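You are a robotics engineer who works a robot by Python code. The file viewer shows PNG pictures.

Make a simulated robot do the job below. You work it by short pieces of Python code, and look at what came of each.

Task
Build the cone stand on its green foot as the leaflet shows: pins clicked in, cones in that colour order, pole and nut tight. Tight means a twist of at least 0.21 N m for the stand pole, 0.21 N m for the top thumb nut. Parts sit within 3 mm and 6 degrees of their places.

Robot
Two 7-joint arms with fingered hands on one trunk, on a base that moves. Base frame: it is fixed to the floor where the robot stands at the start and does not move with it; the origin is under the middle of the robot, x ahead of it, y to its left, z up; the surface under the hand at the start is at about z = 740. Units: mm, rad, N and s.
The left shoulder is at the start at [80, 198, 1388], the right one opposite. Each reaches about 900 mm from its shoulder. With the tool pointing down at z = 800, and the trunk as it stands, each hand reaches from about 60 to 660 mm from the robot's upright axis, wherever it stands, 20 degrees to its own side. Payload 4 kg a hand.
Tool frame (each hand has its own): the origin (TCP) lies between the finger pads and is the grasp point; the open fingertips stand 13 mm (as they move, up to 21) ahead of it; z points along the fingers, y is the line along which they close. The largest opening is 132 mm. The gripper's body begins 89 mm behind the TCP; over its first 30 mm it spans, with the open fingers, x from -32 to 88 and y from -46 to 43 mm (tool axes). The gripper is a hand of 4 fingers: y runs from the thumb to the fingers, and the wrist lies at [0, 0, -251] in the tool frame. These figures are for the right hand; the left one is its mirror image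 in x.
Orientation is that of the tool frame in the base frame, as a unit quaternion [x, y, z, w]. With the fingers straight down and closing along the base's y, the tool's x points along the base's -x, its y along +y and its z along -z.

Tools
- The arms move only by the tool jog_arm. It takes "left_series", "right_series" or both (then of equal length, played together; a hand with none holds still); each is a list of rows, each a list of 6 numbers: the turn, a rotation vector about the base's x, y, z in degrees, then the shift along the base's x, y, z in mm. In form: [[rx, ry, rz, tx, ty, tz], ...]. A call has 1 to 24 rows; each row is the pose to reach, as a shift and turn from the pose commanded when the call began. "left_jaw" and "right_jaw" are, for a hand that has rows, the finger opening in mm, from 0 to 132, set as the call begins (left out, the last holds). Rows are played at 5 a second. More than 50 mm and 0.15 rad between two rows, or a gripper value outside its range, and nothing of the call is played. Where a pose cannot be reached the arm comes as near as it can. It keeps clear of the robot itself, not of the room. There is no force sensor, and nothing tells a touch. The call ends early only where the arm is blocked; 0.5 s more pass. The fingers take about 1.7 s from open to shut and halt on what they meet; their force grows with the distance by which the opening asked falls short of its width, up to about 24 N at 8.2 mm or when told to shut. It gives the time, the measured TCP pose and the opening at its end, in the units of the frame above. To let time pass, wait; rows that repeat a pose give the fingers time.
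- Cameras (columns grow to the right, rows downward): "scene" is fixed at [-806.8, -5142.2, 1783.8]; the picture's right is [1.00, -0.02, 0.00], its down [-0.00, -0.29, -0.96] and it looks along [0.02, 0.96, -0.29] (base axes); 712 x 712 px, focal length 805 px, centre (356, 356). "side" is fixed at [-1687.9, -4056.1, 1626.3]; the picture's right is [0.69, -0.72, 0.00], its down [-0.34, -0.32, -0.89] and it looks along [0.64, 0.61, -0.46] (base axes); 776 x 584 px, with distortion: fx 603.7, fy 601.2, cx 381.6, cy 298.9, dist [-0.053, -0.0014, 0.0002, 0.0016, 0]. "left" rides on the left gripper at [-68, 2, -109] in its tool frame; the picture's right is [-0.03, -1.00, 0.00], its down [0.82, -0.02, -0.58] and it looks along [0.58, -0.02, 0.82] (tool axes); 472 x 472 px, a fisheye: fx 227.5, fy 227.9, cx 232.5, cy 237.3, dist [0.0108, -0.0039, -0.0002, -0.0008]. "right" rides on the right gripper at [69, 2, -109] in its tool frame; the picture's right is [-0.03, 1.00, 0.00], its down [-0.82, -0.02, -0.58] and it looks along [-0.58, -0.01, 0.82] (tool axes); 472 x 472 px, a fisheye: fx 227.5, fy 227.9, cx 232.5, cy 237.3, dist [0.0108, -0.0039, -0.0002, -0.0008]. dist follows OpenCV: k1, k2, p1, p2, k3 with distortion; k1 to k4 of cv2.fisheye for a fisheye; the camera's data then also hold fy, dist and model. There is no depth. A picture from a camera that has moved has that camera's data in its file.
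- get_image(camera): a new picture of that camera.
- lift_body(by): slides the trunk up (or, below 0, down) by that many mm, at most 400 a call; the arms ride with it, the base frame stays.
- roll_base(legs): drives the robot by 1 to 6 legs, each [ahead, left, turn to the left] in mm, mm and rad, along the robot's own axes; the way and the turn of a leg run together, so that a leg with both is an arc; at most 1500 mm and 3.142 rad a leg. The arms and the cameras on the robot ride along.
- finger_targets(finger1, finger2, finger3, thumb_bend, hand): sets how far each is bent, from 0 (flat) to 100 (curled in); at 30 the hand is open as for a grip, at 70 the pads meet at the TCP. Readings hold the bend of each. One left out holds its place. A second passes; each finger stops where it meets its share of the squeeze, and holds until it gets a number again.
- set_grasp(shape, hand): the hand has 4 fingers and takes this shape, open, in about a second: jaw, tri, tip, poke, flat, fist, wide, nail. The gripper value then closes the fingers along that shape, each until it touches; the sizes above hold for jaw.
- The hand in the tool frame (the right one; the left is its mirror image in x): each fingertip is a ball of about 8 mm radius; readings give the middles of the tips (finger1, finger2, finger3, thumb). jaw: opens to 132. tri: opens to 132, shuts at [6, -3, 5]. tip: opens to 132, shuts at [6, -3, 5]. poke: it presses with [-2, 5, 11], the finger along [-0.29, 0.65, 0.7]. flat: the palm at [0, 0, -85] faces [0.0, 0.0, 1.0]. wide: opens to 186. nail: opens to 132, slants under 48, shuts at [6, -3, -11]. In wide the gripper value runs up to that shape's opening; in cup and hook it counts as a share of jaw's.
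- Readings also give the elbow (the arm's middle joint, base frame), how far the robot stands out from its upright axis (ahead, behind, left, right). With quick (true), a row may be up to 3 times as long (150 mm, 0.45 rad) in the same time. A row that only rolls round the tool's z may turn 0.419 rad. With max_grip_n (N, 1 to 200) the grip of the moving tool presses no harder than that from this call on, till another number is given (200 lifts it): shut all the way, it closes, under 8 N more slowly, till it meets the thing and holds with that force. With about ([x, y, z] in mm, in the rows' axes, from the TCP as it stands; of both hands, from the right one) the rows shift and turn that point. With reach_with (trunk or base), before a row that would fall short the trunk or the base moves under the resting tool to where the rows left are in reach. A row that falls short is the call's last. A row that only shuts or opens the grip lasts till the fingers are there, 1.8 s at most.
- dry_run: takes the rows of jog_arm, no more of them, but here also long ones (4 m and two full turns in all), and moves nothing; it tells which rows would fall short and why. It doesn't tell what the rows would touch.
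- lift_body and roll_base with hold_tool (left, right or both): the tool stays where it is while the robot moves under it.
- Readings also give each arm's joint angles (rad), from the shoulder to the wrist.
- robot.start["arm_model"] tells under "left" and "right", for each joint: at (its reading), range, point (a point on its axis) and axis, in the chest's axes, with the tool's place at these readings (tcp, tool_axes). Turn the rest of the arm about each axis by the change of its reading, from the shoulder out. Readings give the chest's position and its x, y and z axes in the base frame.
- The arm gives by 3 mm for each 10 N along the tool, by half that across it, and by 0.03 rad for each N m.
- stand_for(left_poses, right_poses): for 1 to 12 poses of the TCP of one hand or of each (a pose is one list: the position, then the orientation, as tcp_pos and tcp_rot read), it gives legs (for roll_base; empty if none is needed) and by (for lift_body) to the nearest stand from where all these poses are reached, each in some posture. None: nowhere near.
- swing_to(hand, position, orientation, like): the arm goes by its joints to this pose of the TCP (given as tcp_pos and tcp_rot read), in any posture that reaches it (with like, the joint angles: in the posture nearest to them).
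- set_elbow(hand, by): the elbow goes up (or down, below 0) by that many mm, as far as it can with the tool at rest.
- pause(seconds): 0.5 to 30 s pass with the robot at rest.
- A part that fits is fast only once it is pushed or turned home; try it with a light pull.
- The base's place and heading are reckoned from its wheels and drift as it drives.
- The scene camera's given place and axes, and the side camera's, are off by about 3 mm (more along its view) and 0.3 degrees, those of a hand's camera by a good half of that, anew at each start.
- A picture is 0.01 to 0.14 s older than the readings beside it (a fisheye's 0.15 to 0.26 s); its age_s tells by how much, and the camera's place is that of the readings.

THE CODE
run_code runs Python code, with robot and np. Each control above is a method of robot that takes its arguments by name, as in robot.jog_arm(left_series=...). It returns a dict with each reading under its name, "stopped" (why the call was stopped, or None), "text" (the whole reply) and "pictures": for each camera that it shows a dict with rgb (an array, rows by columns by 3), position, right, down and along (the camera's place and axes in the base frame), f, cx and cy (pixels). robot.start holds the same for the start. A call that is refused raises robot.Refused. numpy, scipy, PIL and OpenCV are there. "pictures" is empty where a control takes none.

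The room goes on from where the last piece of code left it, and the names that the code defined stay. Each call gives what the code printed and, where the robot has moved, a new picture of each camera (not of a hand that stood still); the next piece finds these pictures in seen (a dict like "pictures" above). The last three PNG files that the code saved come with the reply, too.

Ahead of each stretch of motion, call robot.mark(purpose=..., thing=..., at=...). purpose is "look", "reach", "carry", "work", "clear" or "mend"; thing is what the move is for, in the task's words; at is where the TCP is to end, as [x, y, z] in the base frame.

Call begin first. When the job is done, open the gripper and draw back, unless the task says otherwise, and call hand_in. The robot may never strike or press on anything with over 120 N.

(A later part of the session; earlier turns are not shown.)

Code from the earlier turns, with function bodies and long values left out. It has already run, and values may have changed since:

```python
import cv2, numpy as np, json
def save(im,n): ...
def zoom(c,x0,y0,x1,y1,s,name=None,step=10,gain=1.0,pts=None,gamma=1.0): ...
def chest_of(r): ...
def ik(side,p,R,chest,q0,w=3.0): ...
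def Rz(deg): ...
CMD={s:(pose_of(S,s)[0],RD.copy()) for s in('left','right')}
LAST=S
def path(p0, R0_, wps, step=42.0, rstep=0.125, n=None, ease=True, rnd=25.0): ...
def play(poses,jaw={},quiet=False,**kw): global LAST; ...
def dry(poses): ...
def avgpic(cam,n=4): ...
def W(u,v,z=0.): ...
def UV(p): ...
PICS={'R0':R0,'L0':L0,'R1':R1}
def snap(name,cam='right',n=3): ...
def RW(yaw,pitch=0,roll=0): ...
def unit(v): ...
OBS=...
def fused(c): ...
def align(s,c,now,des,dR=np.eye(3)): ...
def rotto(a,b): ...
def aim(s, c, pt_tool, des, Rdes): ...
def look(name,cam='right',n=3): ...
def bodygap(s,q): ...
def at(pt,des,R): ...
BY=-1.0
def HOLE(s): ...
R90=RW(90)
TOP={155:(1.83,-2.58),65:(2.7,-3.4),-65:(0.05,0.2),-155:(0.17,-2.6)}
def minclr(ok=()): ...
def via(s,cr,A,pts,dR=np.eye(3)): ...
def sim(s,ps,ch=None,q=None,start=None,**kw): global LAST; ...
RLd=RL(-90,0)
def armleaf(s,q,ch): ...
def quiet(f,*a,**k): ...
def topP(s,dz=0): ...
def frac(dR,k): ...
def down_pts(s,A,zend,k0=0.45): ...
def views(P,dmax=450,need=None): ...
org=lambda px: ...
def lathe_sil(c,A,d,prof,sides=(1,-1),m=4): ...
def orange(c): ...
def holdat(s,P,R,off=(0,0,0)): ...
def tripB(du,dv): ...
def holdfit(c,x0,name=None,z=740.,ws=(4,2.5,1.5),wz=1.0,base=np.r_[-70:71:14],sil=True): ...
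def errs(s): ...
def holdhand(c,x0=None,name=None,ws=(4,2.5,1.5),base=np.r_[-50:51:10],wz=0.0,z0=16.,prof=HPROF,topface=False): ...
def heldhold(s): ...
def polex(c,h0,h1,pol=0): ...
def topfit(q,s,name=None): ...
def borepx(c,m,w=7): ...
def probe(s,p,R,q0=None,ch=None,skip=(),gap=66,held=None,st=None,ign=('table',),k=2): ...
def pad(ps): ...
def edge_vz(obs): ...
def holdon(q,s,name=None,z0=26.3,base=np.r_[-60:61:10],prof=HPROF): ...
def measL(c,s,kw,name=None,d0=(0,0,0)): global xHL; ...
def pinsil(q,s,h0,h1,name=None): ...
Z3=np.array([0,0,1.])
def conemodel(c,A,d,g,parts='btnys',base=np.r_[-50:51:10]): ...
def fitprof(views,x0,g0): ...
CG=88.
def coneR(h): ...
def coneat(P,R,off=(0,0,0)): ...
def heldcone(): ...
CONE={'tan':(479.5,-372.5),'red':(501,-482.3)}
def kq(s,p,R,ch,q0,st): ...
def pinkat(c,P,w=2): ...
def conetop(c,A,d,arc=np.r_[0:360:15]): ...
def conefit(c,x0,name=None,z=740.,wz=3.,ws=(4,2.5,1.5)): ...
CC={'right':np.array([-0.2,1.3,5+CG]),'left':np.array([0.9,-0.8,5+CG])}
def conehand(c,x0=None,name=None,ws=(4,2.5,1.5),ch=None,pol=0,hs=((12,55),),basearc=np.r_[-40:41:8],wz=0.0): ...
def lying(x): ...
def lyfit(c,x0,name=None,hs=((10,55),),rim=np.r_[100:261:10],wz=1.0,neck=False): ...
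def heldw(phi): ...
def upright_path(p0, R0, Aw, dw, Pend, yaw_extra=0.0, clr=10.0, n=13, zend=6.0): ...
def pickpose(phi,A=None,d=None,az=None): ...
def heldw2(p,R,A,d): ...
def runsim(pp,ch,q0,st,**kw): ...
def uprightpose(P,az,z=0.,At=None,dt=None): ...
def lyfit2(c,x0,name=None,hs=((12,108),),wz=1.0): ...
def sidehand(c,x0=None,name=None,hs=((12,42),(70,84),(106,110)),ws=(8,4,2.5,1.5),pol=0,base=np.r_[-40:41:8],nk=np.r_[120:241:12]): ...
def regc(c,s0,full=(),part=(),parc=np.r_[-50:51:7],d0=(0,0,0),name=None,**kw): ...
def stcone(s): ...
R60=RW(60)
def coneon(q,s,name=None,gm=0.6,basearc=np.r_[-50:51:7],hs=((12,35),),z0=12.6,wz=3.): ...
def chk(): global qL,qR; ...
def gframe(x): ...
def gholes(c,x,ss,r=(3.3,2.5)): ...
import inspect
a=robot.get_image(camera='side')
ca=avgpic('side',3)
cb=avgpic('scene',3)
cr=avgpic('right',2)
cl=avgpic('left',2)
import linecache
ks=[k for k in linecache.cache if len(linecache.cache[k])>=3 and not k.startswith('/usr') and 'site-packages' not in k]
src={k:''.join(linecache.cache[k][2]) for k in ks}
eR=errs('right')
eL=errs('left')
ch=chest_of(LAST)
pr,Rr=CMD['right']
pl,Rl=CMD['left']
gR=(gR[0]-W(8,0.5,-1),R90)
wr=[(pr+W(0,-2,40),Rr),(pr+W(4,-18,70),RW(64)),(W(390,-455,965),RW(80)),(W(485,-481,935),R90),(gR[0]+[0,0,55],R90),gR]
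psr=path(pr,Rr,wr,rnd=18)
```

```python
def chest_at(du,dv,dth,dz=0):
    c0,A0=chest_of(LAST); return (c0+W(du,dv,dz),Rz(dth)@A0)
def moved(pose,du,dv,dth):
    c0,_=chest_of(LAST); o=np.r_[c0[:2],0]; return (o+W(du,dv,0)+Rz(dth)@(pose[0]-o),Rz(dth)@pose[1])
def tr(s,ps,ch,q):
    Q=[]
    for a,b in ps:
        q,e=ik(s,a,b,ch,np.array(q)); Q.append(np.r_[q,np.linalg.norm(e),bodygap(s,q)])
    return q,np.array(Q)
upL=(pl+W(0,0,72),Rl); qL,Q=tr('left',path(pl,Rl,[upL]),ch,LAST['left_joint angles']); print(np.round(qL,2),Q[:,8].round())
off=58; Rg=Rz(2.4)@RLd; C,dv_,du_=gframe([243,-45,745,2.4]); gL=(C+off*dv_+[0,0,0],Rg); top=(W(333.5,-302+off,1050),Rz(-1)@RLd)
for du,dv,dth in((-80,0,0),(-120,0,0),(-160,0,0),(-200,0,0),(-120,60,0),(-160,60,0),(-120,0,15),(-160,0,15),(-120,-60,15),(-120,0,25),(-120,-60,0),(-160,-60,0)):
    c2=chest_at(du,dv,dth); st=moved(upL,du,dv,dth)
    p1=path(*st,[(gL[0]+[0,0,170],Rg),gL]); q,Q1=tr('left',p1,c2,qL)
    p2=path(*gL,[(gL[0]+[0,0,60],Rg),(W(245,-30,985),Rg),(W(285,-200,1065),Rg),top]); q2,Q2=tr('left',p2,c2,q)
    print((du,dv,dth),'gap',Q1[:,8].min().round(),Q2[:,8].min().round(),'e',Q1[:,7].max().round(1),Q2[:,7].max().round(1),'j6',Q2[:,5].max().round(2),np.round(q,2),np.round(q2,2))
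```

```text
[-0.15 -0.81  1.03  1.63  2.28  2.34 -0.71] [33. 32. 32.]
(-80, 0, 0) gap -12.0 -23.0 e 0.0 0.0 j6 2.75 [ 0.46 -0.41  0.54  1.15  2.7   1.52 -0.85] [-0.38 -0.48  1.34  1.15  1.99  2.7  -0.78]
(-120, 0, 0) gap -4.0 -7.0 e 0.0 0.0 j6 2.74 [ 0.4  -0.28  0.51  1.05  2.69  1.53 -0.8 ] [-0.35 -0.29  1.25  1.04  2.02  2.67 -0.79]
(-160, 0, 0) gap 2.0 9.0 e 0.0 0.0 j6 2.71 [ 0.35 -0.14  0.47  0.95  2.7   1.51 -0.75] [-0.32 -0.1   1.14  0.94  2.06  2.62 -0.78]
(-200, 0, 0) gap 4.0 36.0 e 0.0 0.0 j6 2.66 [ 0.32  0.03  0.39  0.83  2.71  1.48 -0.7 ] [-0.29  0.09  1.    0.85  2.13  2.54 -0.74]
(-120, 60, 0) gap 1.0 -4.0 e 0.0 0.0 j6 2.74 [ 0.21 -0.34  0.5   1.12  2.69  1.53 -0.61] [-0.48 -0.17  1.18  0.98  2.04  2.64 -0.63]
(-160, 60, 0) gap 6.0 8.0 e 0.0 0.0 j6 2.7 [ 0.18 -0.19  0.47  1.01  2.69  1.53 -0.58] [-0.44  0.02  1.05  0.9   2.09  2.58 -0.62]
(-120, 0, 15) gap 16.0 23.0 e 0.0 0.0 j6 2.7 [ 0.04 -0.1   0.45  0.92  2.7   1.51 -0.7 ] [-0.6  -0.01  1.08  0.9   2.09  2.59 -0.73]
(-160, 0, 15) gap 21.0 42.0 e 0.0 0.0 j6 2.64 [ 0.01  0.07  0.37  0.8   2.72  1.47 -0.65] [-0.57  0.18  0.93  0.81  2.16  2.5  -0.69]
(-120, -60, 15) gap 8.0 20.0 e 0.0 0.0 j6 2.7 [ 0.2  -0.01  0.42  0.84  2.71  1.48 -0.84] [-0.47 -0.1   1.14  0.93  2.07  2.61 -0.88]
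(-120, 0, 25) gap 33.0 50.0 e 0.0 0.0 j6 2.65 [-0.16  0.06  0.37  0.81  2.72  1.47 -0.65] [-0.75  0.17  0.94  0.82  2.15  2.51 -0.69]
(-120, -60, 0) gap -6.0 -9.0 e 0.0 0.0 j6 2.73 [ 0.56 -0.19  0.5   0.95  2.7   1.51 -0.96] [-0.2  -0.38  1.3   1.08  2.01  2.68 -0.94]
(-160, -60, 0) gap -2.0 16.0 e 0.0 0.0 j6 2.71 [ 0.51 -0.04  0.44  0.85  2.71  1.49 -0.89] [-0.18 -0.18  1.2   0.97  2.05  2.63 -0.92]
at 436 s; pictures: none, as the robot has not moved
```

```python
wr=[(pr+W(0,0,48),Rr),(pr+W(3,-16,74),RW(64)),(W(390,-455,965),RW(80)),(W(488,-482,935),R90),(gR[0]+[0,0,55],R90),gR]
psr=path(pr,Rr,wr,rnd=14,step=36)
psl=path(pl,Rl,[(pl+W(0,0,72),Rl)],step=26)
q,g1=sim('right',psr,gap=66,skip=('table','red')); m1=minclr(('cblack',)); 
print([np.round(UV(p)).tolist() for p,R in psr])
q,g2=sim('left',psl,gap=56,skip=('table','ctan')); m2=minclr()
ps=pad({'right':psr,'left':psl}); t=dry(ps); print(t[:200],m1,m2)
if t.startswith('every') and min(g1,g2)>6 and min(m1,m2)>6:
    robot.mark(purpose='reach',thing='red cone',at=gR[0].tolist())
    r=play(ps,jaw={'right':66})
    c=look('Rd_R1'); x=conefit(c,(503,-482.3),name='a.png',ws=(14,8,4,2,1.5)); print(np.round(UV(c['tp']),1))
```

```text
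right body gap [71, 70, 62, 48, 35, 32, 45, 65, 81, 90, 98, 102]
rows 12 clear: [('hand/cblack', 7, 0), ('hand/pole', 12, 0), ('hand/p-65', 27, 0), ('hand/h-65', 34, 0), ('hand/p-155', 45, 0), ('hand/h-155', 45, 0)]
qmin [-0.48 -0.55  0.43  1.03  2.15  1.84 -0.76  0.01] qmax [-0.05  0.06  0.88  1.73  2.56  2.51  0.19  0.03] end [-0.05  0.06  0.43  1.03  2.56  1.84 -0.54  0.01]
[[329.0, -368.0, 904.0], [330.0, -372.0, 937.0], [339.0, -393.0, 959.0], [360.0, -419.0, 962.0], [382.0, -445.0, 964.0], [410.0, -461.0, 959.0], [441.0, -469.0, 949.0], [473.0, -478.0, 940.0], [492.0, -482.0, 915.0], [496.0, -482.0, 882.0], [496.0, -482.0, 848.0], [496.0, -482.0, 832.0]]
left body gap [33, 32, 32, 32]
rows 4 clear: [('hand/p155', 17, 0), ('hand/h155', 30, 0), ('hand/cwhite', 41, 0), ('hand/h65', 61, 0), ('hand/p65', 63, 0), ('hand/disc155', 74, 0)]
qmin [-0.15 -0.81  0.83  1.59  2.28  2.12 -0.71  0.01] qmax [-0.15 -0.71  1.02  1.63  2.42  2.35 -0.57  0.01] end [-0.15 -0.81  1.02  1.63  2.28  2.35 -0.71  0.01]
every row is in reach
left fingertips at the last pose, as now bent (base frame): [[317.0, -78.0, 950.0], [323.0, -113.0, 951.0], [395.0, -100.0, 951.0], [388.0, -65.0, 951.0]]
right fingertips at the 12.12632742996432 16.982358601682964
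t 439.3 stopped None {}
right p [ 580.9 -387.2  831.5] err [ 8.3  1.3 -1. ] rot err deg [-0.16 -0.01  0.23] gap 65.3 q [-0.052, 0.096, 0.382, 1.047, 2.553, 1.847, -0.541] elbow [280.7, -453.1, 1131.8]
left p [355.2 -90.  955.9] err [10.3 -1.  -2.7] rot err deg [ 0.01 -0.17  0.14] gap 56.6 q [-0.154, -0.773, 1.004, 1.621, 2.278, 2.346, -0.712] elbow [52.4, -94.0, 1159.6]
chest [50.8, -300.0, 1433.3] base [47.1, -299.1, 0.175]
cone [ 504.06 -481.22  740.04] 0.17 [18, 14]
[ 505.1 -481.9  831.6]
at 440 s; pictures: scene, right, left, side, a.png
```

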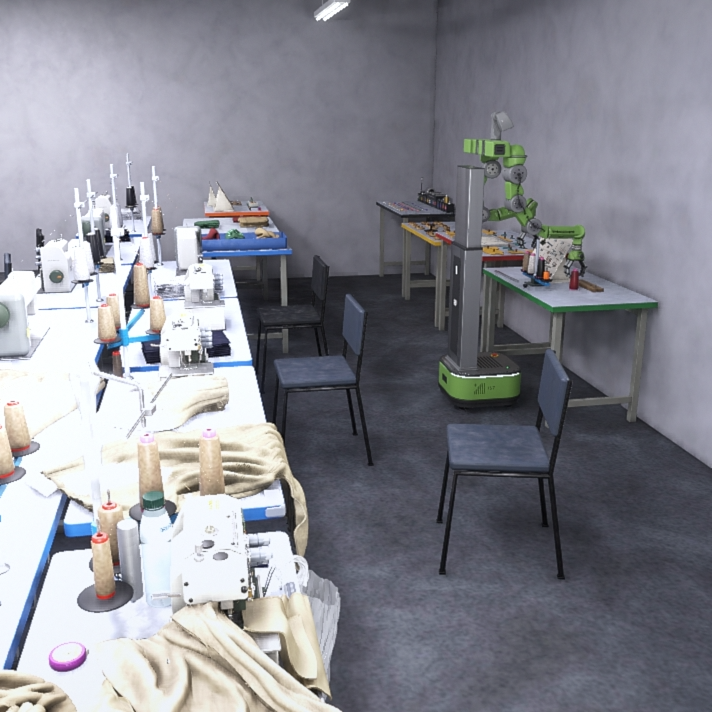

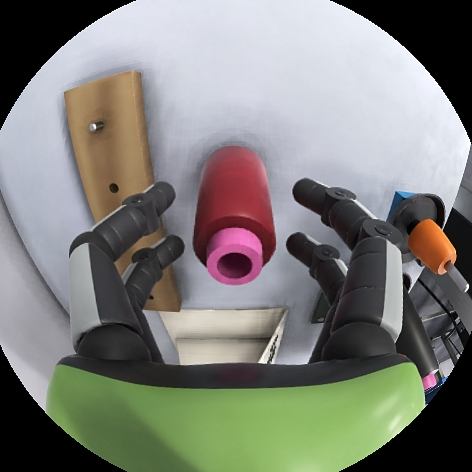

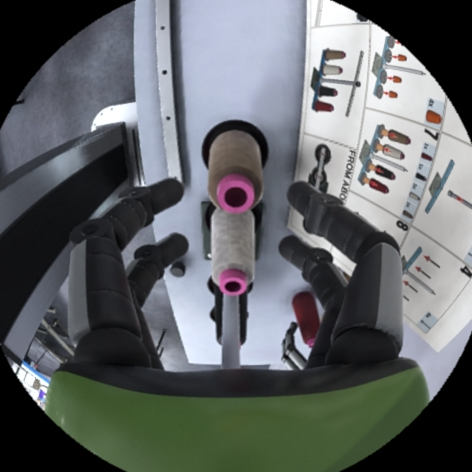

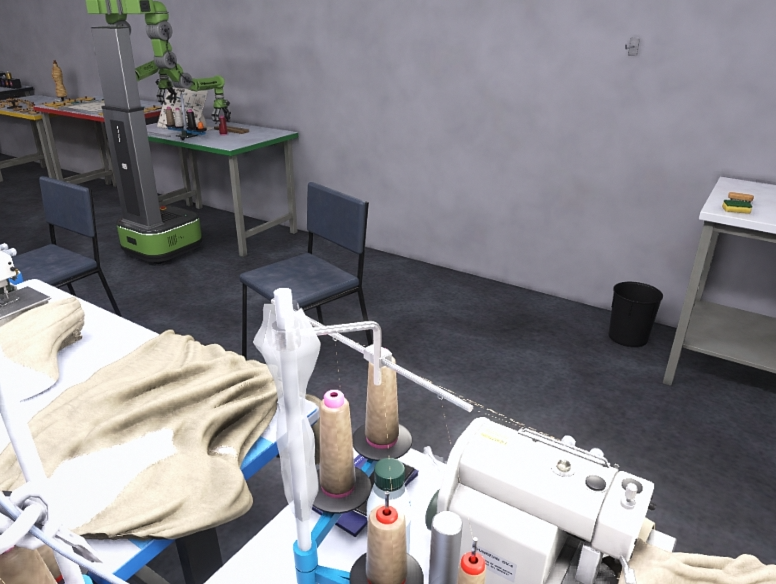

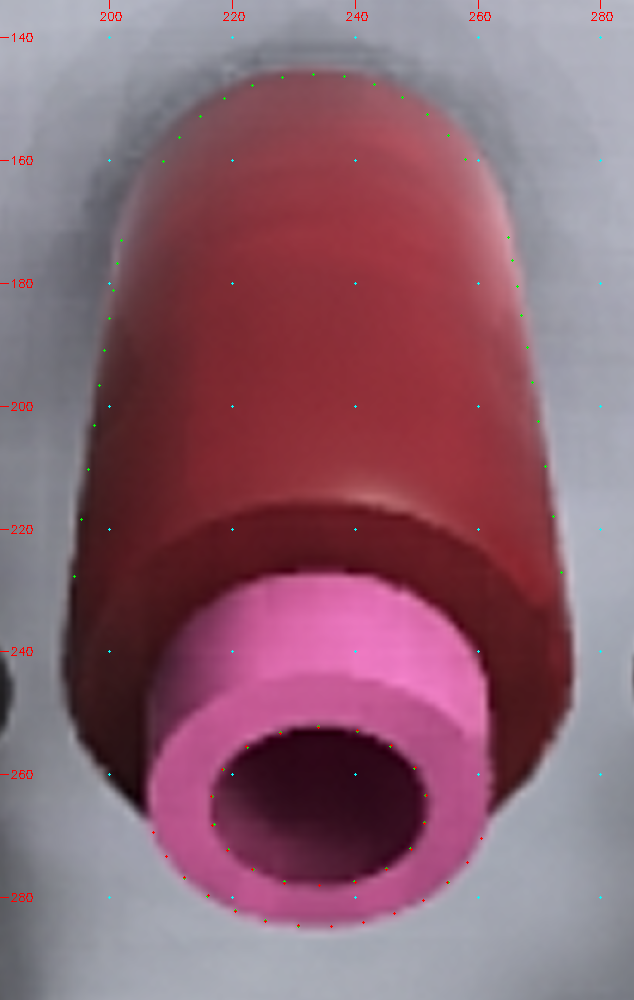

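```python
g=aim('right',c,CC['right'],W(x[0],x[1],740),R90); print(np.round(UV(g[0]-CMD['right'][0]),1))
r=play({'right':[g]*5},jaw={'right':10}); print(r['right_fingertips'],r['right_finger_gap'])
if 20<r['right_finger_gap']<32:
    robot.mark(purpose='carry',thing='red cone',at=(topP(-155,14)+[0,0,90]).tolist())
    r=play({'right':[(g[0]+[0,0,4],g[1]),(g[0]+[0,0,10],g[1])]})
    c=look('Rd_R2'); A,d,xc=conehand(c,hs=((12,35),),name='a.png'); print(np.round(UV(A),1),np.round(UV(d),3),LAST['right_finger_gap'])
```

```text
[ 0.3  1.4 -0.1]
t 441.7 stopped None {}
right p [ 580.5 -385.9  832.4] err [ 7.9  1.1 -0. ] rot err deg [-0.45 -0.22  0.34] gap 21.1 q [-0.054, 0.096, 0.38, 1.049, 2.555, 1.845, -0.536] elbow [280.7, -453.1, 1131.8]
chest [50.6, -300.0, 1433.2] base [47.1, -299.1, 0.175]
[[17.5, 18.7, 5.1], [-18.0, 19.0, 4.9], [-18.6, -16.4, 4.3], [20.3, -16.3, 4.4]] 21.1
t 442.6 stopped None {}
right p [ 579.9 -385.3  842.1] err [ 7.3  1.7 -0.3] rot err deg [0.17 0.16 0.34] gap 21.1 q [-0.051, 0.082, 0.408, 1.066, 2.539, 1.895, -0.564] elbow [283.3, -454.2, 1132.7]
chest [50.4, -299.9, 1433.2] base [47.1, -299.1, 0.175]
cone in tool [0.12, 0.2, 90.35, -0.13, 1.1] rms 0.31 [18, 14, 9, 11]
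[ 504.1 -479.7  751.8] [-0.014 -0.004  1.   ] 20.6
at 443 s; pictures: scene, right, side, a.png
```

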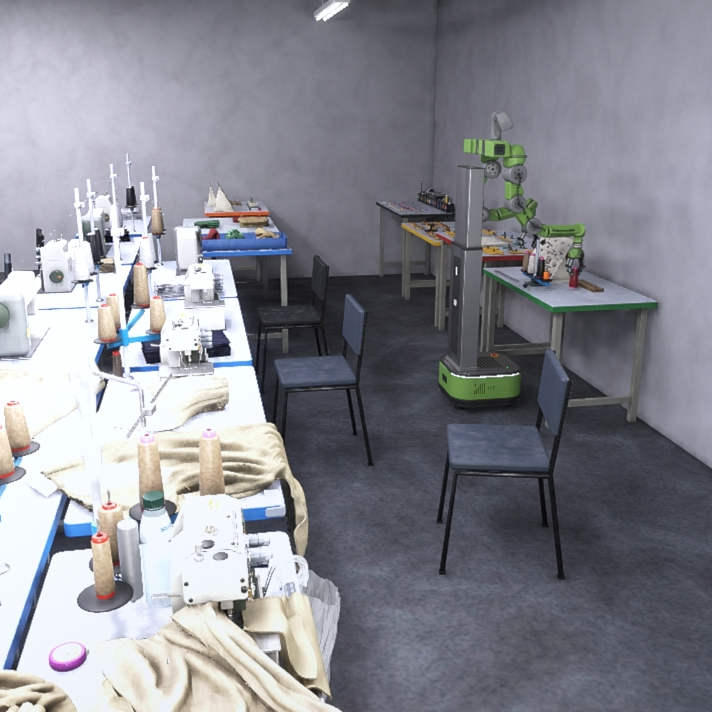

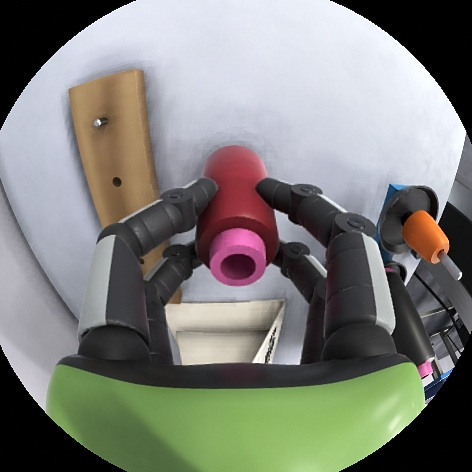

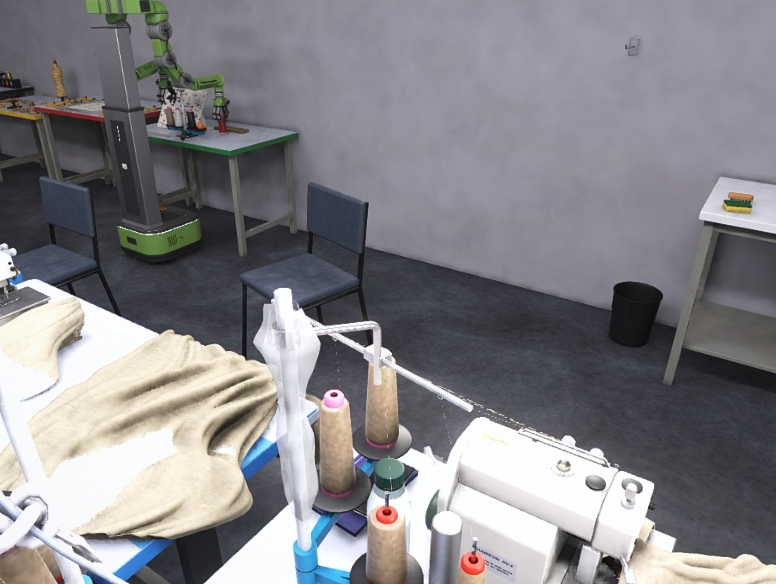

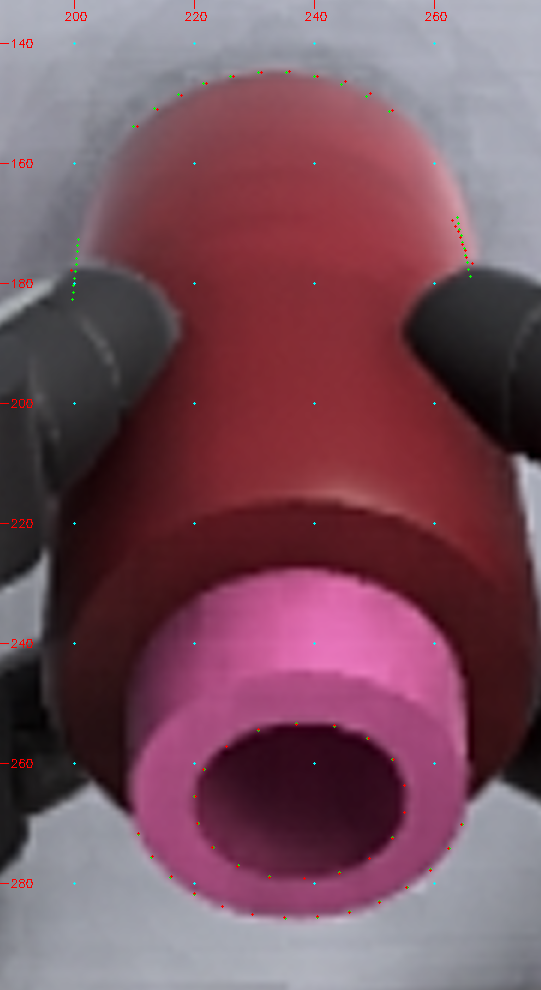

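```python
for k in PICS:
    if k[:2] in('K_','W_','T_','B_') or k.startswith('Rd'):
        s=PICS[k]['side']; rd=PICS[k]['rd']
        if rd[s+'_finger_gap']<40: print(k,rd['time'],rd[s+'_finger_gap'],rd[s+'_fingertips'],rd[s+'_bend'])
kk=[k for k in PICS if k.startswith('K_R') and PICS[k]['rd']['right_finger_gap']<40]
save(np.hstack([zoom(PICS[k],170,130,300,300,4,gamma=.6,step=0) for k in (kk[0],kk[-1],'Rd_R2')]),'a.png')
```

```text
W_R1 402.3 25.5 [[17.9, 20.8, 4.7], [-17.8, 18.1, 4.2], [-17.2, -17.1, 4.6], [20.2, -19.9, 4.8]] [62.0, 65.0, 64.0, 62.0]
W_R2 403.8 25.8 [[17.9, 20.8, 4.7], [-18.4, 17.0, 4.3], [-17.2, -17.1, 4.6], [20.4, -18.3, 4.8]] [62.0, 65.0, 65.0, 62.0]
W_R3 409.8 26.3 [[17.7, 21.2, 3.5], [-18.4, 17.0, 4.3], [-17.8, -17.3, 4.2], [19.4, -19.3, 4.1]] [63.0, 65.0, 65.0, 62.0]
W_R4 412.8 26.1 [[17.7, 21.2, 3.5], [-18.4, 17.0, 4.3], [-17.8, -17.3, 4.2], [19.4, -19.3, 4.1]] [63.0, 65.0, 65.0, 62.0]
W_R5 414.4 26.2 [[17.7, 21.2, 3.5], [-18.4, 17.0, 4.3], [-17.8, -17.3, 4.2], [19.4, -19.3, 4.1]] [63.0, 65.0, 65.0, 62.0]
K_R2 423.5 26.6 [[19.0, 18.2, 4.1], [-18.0, 18.3, 3.4], [-17.8, -19.5, 4.8], [19.2, -19.6, 4.2]] [64.0, 64.0, 64.0, 62.0]
T_L2 423.5 25.5 [[-18.0, 18.4, 3.7], [17.8, 18.6, 4.0], [17.1, -19.3, 3.2], [-19.0, -19.2, 4.4]] [64.0, 64.0, 64.0, 62.0]
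K_R3 425.7 26.6 [[19.0, 18.2, 4.1], [-18.0, 18.3, 3.4], [-18.3, -18.6, 4.4], [19.0, -17.9, 4.0]] [64.0, 64.0, 64.0, 62.0]
T_L3 425.7 25.7 [[-18.0, 18.4, 3.7], [17.8, 18.6, 4.0], [17.1, -19.3, 3.2], [-19.1, -18.1, 4.2]] [64.0, 65.0, 64.0, 62.0]
K_R4 429.3 26.7 [[19.0, 18.2, 4.1], [-18.0, 18.3, 3.4], [-18.3, -18.6, 4.4], [19.2, -17.8, 2.7]] [64.0, 65.0, 64.0, 62.0]
T_L4 429.3 25.8 [[-18.0, 18.4, 3.7], [17.8, 18.6, 4.0], [17.2, -18.4, 4.1], [-19.1, -18.1, 4.2]] [65.0, 65.0, 64.0, 62.0]
K_R5 431.9 26.7 [[19.0, 18.2, 4.1], [-18.0, 18.3, 3.4], [-18.3, -18.6, 4.4], [19.2, -17.8, 2.7]] [65.0, 65.0, 64.0, 62.0]
T_L5 431.9 26.2 [[-18.0, 18.4, 3.7], [17.6, 17.0, 3.9], [17.9, -19.0, 4.3], [-19.1, -18.1, 4.2]] [65.0, 65.0, 64.0, 62.0]
K_R6 434.3 26.9 [[19.0, 18.2, 4.1], [-18.0, 18.3, 3.4], [-18.3, -18.6, 4.4], [19.2, -17.8, 2.7]] [65.0, 65.0, 65.0, 62.0]
T_L6 434.3 26.4 [[-18.0, 18.4, 3.7], [17.6, 17.0, 3.9], [17.9, -19.0, 4.3], [-19.1, -18.1, 4.2]] [65.0, 65.0, 64.0, 62.0]
Rd_R2 443.1 20.6 [[17.5, 18.7, 5.1], [-18.0, 19.0, 4.9], [-18.6, -16.4, 4.3], [19.6, -15.6, 5.2]] [64.0, 64.0, 65.0, 64.0]
at 443 s; pictures: a.png
```

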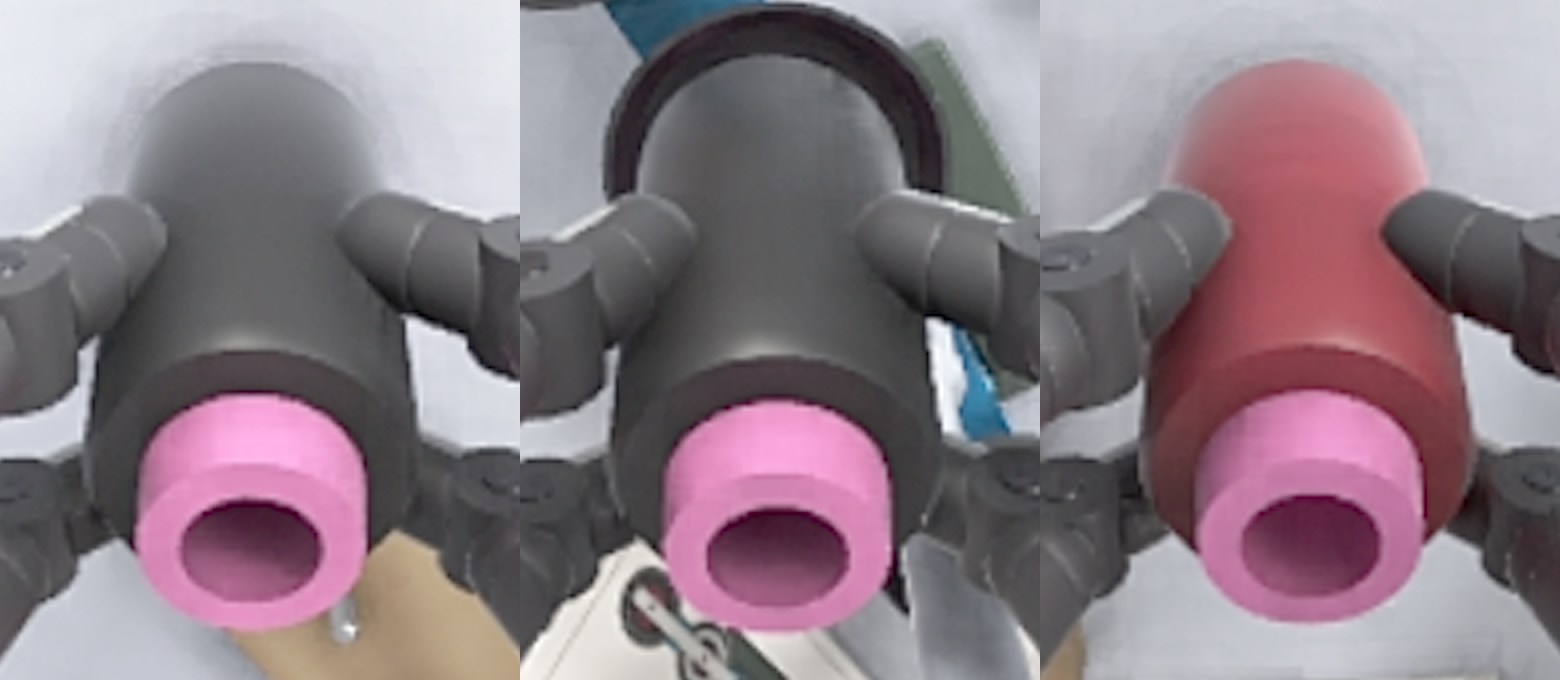

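```python
dR=rotto(d,Z3); T=topP(-155,14)+W(2,0,0); print(np.round(UV(T),1))
wr=[align('right',c,A,W(498,-479,810),frac(dR,.3)),align('right',c,A,W(440,-470,898),dR),align('right',c,A,T+W(25,-2,8),dR),align('right',c,A,T,dR)]
ps=path(*CMD['right'],wr,rnd=20,step=36)
q,g1=sim('right',ps,gap=21,held=heldcone(),skip=('table','red')); m=minclr(('p-155',)); t=dry({'right':ps}); print(t[:60],m)
if t.startswith('every') and g1>6 and m>6:
    r=play({'right':ps})
    c=look('Rd_R3'); A,d,xc=conehand(c,hs=((12,35),),name='a.png')
    cr=regc(c,-155,full=(),part=(-155,),d0=(2,0,0),parc=np.r_[-70:71:7],wz=3,name='b.png')
```

```text
[ 332.8 -456.5  893.7]
right body gap [97, 87, 72, 56, 40, 27, 29, 34, 34]
rows 9 clear: [('held/p-155', 12, 8), ('held/cblack', 36, 8), ('held/h-155', 40, 8), ('held/p-65', 60, 8), ('held/h-65', 64, 8), ('hand/cblack', 65, 8)]
qmin [-0.18 -0.74  0.47  1.12  2.07  1.98 -0.95  0.01] qmax [-0.05  0.03  1.05  1.7   2.5   2.61 -0.6   0.02] end [-0.18 -0.74  1.    1.7   2.1   2.58 -0.87  0.01]
every row is in reach
right fingertips at the last pose, as  35.76646743175223
t 445.5 stopped None {}
right p [ 407.3 -391.6  984.1] err [ 6.3  1.7 -0.2] rot err deg [0.16 0.2  0.43] gap 20.7 q [-0.175, -0.733, 1.011, 1.67, 2.101, 2.576, -0.874] elbow [129.6, -492.4, 1153.2]
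chest [50.0, -299.4, 1433.2] base [47.2, -299.1, 0.175]
cone in tool [0.48, 2.11, 90.4, -0.33, 0.08] rms 0.38 [18, 14, 15, 11]
reg right [3.2, 0.67, -0.0, 0.15, 0.0, -0.0] rms 0.12 [21]
at 446 s; pictures: scene, right, side, a.png, b.png
```

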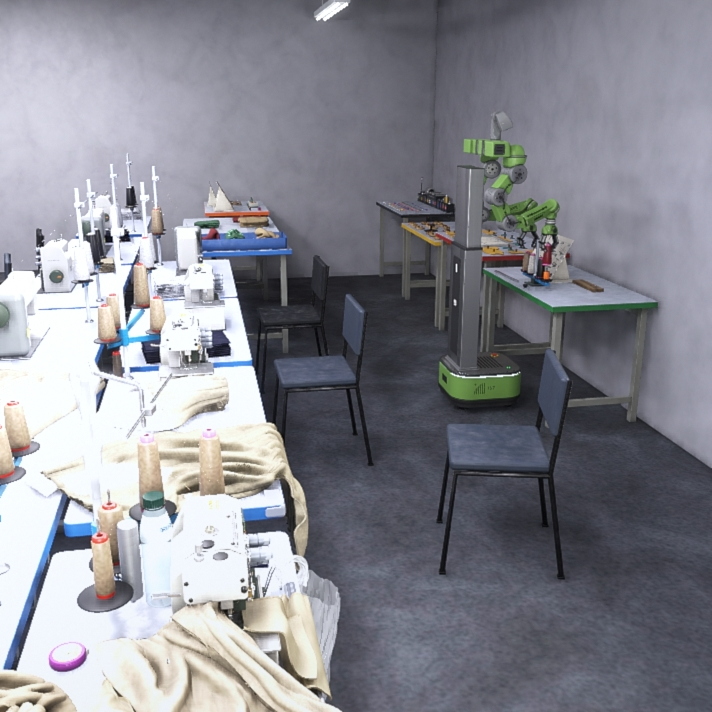

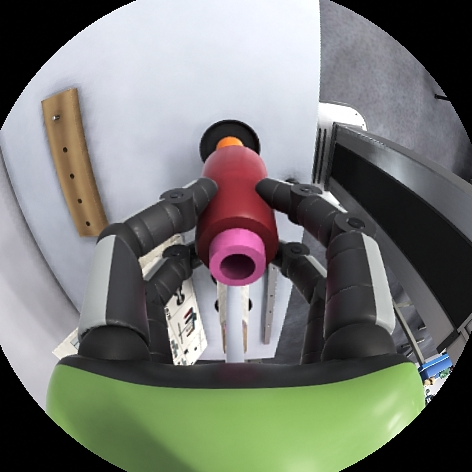

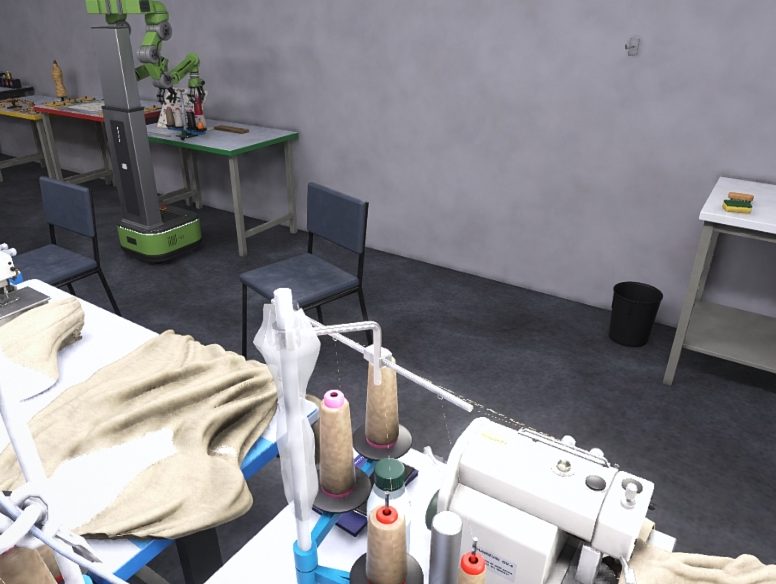

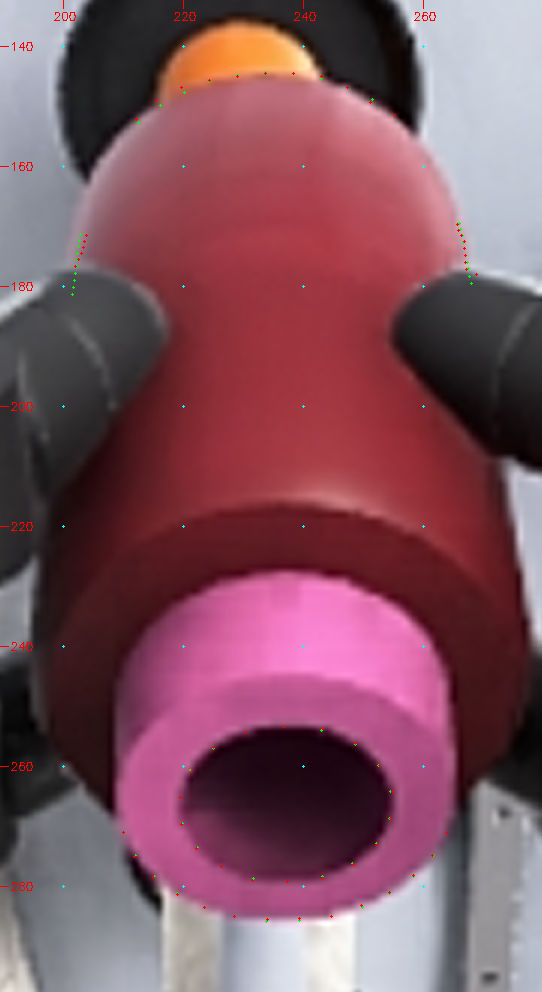

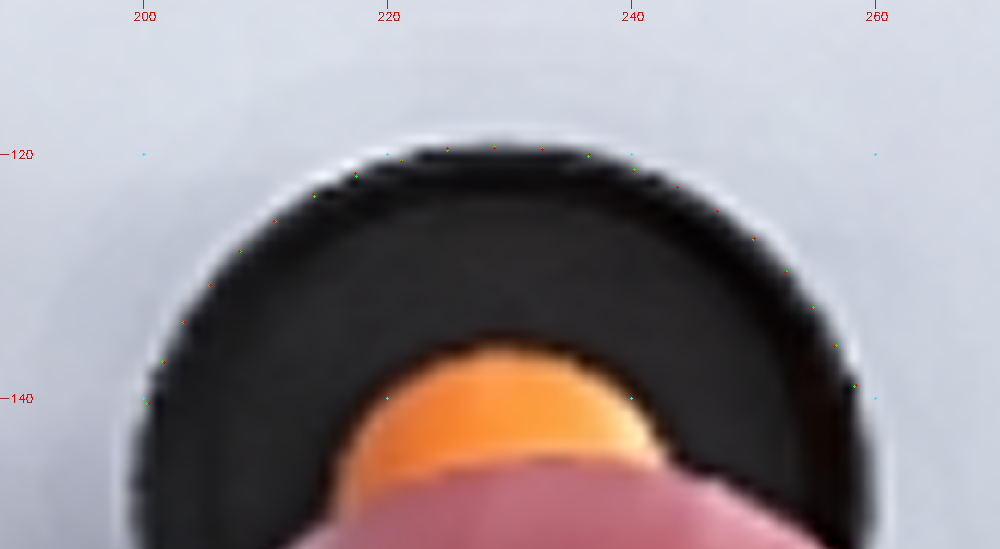

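```python
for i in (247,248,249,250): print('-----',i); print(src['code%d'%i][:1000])
A2=cr['tp']+cr['tR']@xc[:3]; d2=cr['tR']@unit([xc[3],xc[4],-57.3]); print(np.round(UV(A2-HOLE(-155)),2),np.round(np.degrees(UV(d2)),2))
```

```text
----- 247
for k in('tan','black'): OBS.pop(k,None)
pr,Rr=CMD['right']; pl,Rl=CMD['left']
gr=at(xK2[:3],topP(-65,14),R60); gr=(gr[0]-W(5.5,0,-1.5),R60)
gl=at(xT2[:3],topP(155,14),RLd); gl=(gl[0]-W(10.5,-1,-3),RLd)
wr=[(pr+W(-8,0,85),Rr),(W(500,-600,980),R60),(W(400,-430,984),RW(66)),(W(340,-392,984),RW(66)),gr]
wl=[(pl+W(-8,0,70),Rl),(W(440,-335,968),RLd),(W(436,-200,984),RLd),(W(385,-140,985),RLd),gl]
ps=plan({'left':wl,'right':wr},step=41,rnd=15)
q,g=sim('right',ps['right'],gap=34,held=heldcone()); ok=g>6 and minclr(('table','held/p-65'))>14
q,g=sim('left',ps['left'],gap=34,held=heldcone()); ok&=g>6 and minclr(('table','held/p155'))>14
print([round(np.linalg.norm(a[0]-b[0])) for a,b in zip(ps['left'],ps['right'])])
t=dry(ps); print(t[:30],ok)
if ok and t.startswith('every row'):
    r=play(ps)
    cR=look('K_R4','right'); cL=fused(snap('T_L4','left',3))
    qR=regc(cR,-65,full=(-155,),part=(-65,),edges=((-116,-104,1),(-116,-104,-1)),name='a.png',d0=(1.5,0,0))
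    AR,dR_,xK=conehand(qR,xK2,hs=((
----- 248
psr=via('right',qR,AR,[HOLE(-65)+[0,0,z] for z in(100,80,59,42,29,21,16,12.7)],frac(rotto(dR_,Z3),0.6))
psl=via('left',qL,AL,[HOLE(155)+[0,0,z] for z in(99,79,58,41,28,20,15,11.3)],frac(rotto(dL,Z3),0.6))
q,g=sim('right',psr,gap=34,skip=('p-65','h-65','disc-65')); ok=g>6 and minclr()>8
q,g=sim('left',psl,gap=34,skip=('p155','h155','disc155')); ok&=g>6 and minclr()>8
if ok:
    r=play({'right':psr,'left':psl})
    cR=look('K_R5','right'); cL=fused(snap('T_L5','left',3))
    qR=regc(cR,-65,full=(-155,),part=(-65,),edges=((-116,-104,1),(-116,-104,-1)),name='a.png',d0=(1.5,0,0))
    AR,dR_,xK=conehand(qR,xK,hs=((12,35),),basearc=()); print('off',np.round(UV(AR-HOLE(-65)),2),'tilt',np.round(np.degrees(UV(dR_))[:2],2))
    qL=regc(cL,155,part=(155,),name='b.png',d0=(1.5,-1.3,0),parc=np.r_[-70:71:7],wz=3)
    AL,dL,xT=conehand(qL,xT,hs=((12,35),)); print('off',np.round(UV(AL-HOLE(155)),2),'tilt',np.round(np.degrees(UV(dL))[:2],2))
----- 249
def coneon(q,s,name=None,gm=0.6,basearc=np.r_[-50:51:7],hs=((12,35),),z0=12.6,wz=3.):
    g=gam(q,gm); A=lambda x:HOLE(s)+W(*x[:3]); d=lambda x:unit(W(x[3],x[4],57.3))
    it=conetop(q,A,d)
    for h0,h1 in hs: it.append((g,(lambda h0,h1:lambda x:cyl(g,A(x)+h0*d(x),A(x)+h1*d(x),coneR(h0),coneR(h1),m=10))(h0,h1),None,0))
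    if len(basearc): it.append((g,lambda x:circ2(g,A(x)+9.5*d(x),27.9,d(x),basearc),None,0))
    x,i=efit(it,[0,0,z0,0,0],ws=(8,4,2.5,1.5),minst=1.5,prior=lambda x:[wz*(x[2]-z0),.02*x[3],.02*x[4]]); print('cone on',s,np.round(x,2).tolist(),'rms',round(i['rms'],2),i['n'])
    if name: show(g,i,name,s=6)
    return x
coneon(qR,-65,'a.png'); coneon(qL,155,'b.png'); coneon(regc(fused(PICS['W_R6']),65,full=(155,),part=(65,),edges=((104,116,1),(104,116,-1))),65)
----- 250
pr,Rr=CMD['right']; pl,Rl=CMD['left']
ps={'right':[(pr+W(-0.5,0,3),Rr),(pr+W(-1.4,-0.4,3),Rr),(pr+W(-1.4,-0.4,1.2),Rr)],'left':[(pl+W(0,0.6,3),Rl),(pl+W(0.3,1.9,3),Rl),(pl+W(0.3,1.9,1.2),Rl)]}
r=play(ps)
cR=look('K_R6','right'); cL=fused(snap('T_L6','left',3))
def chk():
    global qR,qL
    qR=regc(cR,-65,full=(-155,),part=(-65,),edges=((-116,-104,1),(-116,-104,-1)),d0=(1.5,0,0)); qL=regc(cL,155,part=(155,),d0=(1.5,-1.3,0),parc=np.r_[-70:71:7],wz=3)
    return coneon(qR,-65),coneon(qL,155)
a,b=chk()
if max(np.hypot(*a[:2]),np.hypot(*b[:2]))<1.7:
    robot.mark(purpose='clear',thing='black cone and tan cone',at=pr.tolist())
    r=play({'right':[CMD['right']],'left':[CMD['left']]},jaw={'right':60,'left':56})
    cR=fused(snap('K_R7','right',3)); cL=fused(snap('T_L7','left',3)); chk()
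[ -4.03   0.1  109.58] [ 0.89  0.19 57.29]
at 446 s; pictures: none, as the robot has not moved
```

```python
psr=via('right',cr,A2,[HOLE(-155)+[0,0,z] for z in(102,82,60,42,29,21,16,13.2)],frac(rotto(d2,Z3),0.7))
q,g=sim('right',psr,gap=24,skip=('p-155','h-155','disc-155')); ok=g>6 and minclr()>8
if ok:
    r=play({'right':psr})
    c=look('Rd_R4'); cr=regc(c,-155,part=(-155,),d0=(3,0.5,0),parc=np.r_[-70:71:7],wz=3,name='b.png'); a=coneon(cr,-155,'a.png'); A2,d2,xc=conehand(cr,xc,hs=((12,35),),basearc=())
```

```text
right body gap [34, 34, 33, 33, 34, 34, 34, 34]
rows 8 clear: [('hand/cblack', 39, 3), ('hand/h-65', 57, 7), ('hand/p-65', 60, 7), ('hand/disc-65', 78, 7), ('hand/red', 92, 7), ('hand/pole', 93, 3)]
qmin [-0.17 -0.72  0.65  1.66  2.14  2.14 -0.83  0.  ] qmax [-0.17 -0.59  0.96  1.71  2.4   2.53 -0.57  0.02] end [-0.17 -0.59  0.65  1.66  2.4   2.14 -0.57  0.  ]
t 448.1 stopped None {}
right p [ 410.9 -391.8  887.4] err [ 6.8  1.3 -0.6] rot err deg [-0.28  0.21  0.27] gap 21.1 q [-0.173, -0.56, 0.637, 1.653, 2.388, 2.162, -0.586] elbow [124.1, -493.5, 1126.4]
chest [49.7, -299.5, 1433.2] base [47.1, -299.1, 0.175]
reg right [3.01, 0.9, -0.01, 0.15, 0.0, 0.0] rms 0.12 [21]
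cone on -155 [0.16, -0.82, 13.09, 0.49, 0.49] rms 0.41 [18, 14, 11, 15]
cone in tool [3.88, 1.36, 89.2, -1.48, 0.39] rms 0.21 [18, 14, 19]
at 449 s; pictures: scene, right, side, b.png, a.png
```

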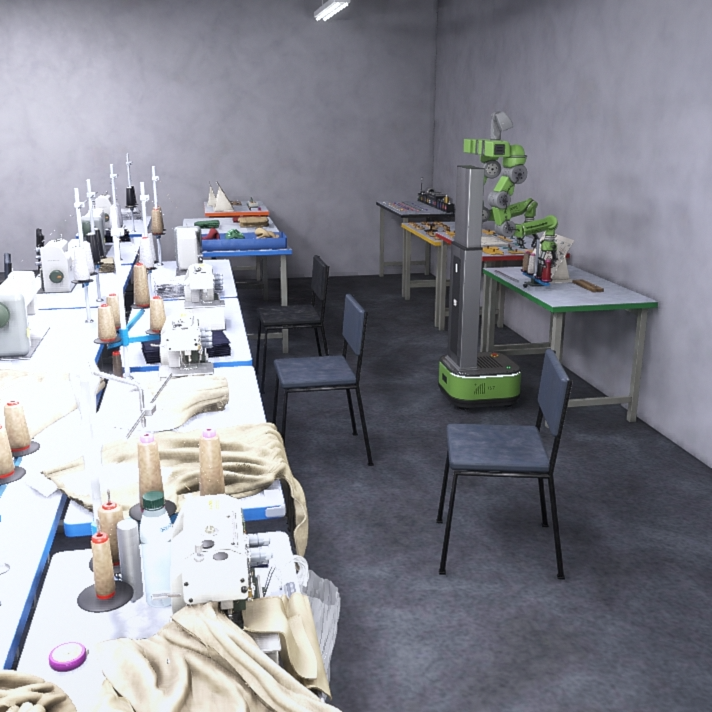

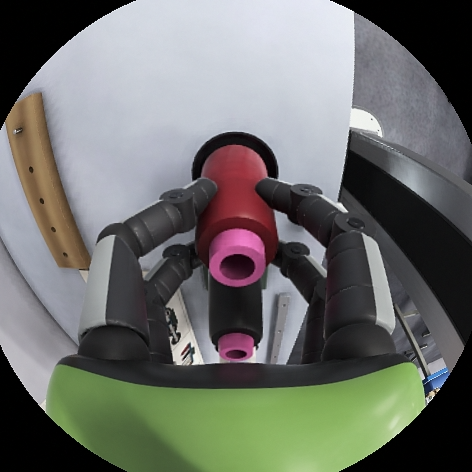

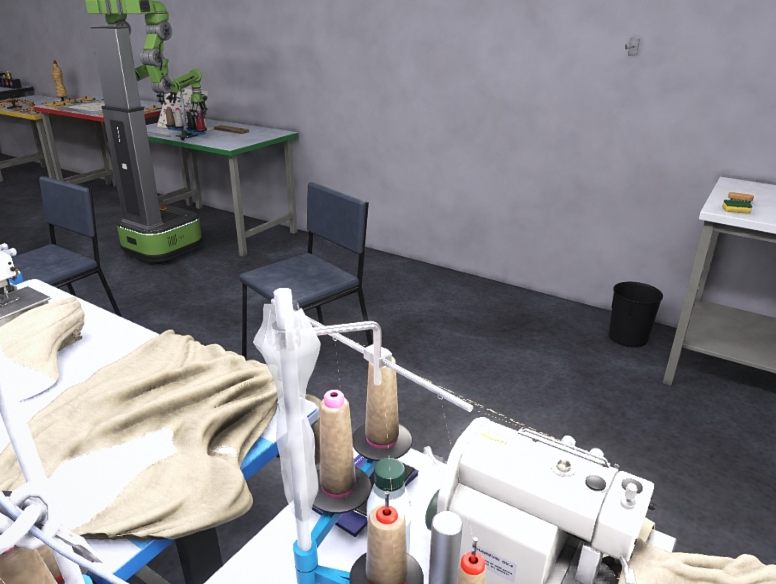

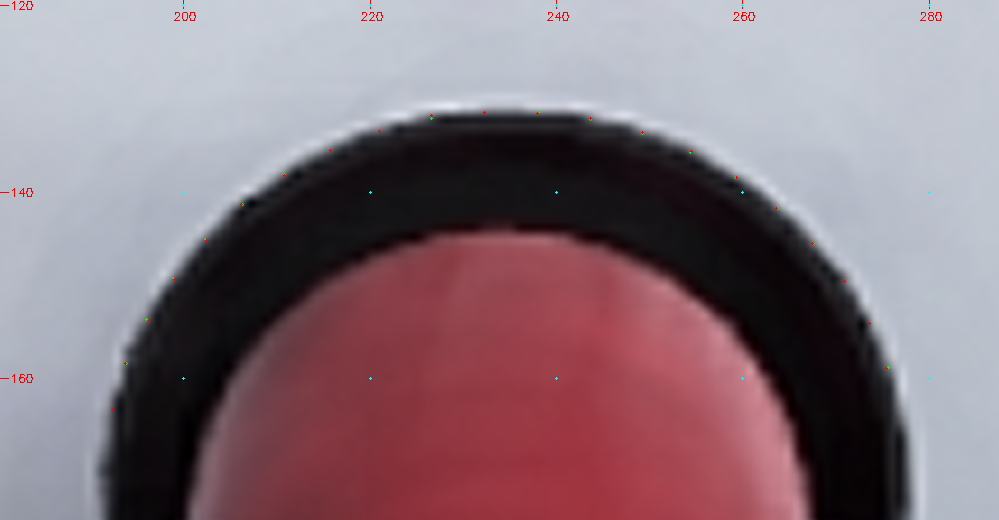

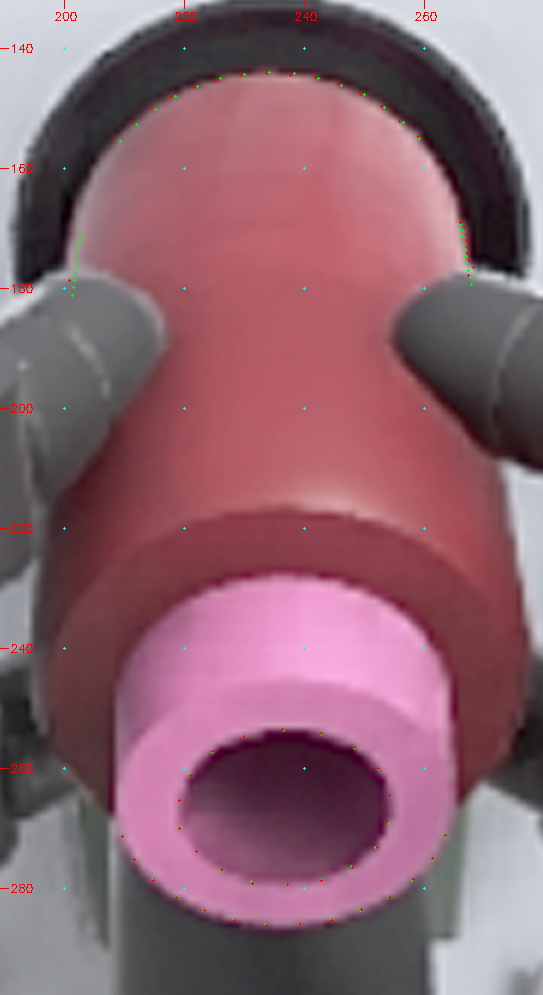

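```python
robot.mark(purpose='clear',thing='red cone',at=(CMD['right'][0]+[0,0,75]).tolist())
r=play({'right':[CMD['right']]},jaw={'right':56})
c=fused(snap('Rd_R5','right',3)); cr=regc(c,-155,part=(-155,),d0=(3,0.5,0),parc=np.r_[-90:91:7],wz=3); a=coneon(cr,-155,'a.png',hs=((12,70),))
OBS.pop('red',None); OBS['cred']=stcone(-155)
```

```text
t 450.7 stopped None {}
right p [ 411.6 -391.8  888.3] err [7.5 1.3 0.3] rot err deg [-0.12  0.22  0.27] gap 56.3 q [-0.173, -0.559, 0.637, 1.651, 2.389, 2.162, -0.588] elbow [121.8, -495.0, 1128.3]
chest [49.5, -299.5, 1433.2] base [47.1, -299.1, 0.175]
reg right [3.64, 0.87, -0.03, 0.15, 0.01, 0.0] rms 0.18 [26]
cone on -155 [0.89, -0.46, 12.68, 0.02, -0.13] rms 0.44 [18, 14, 19, 15]
at 451 s; pictures: scene, right, side, a.png
```

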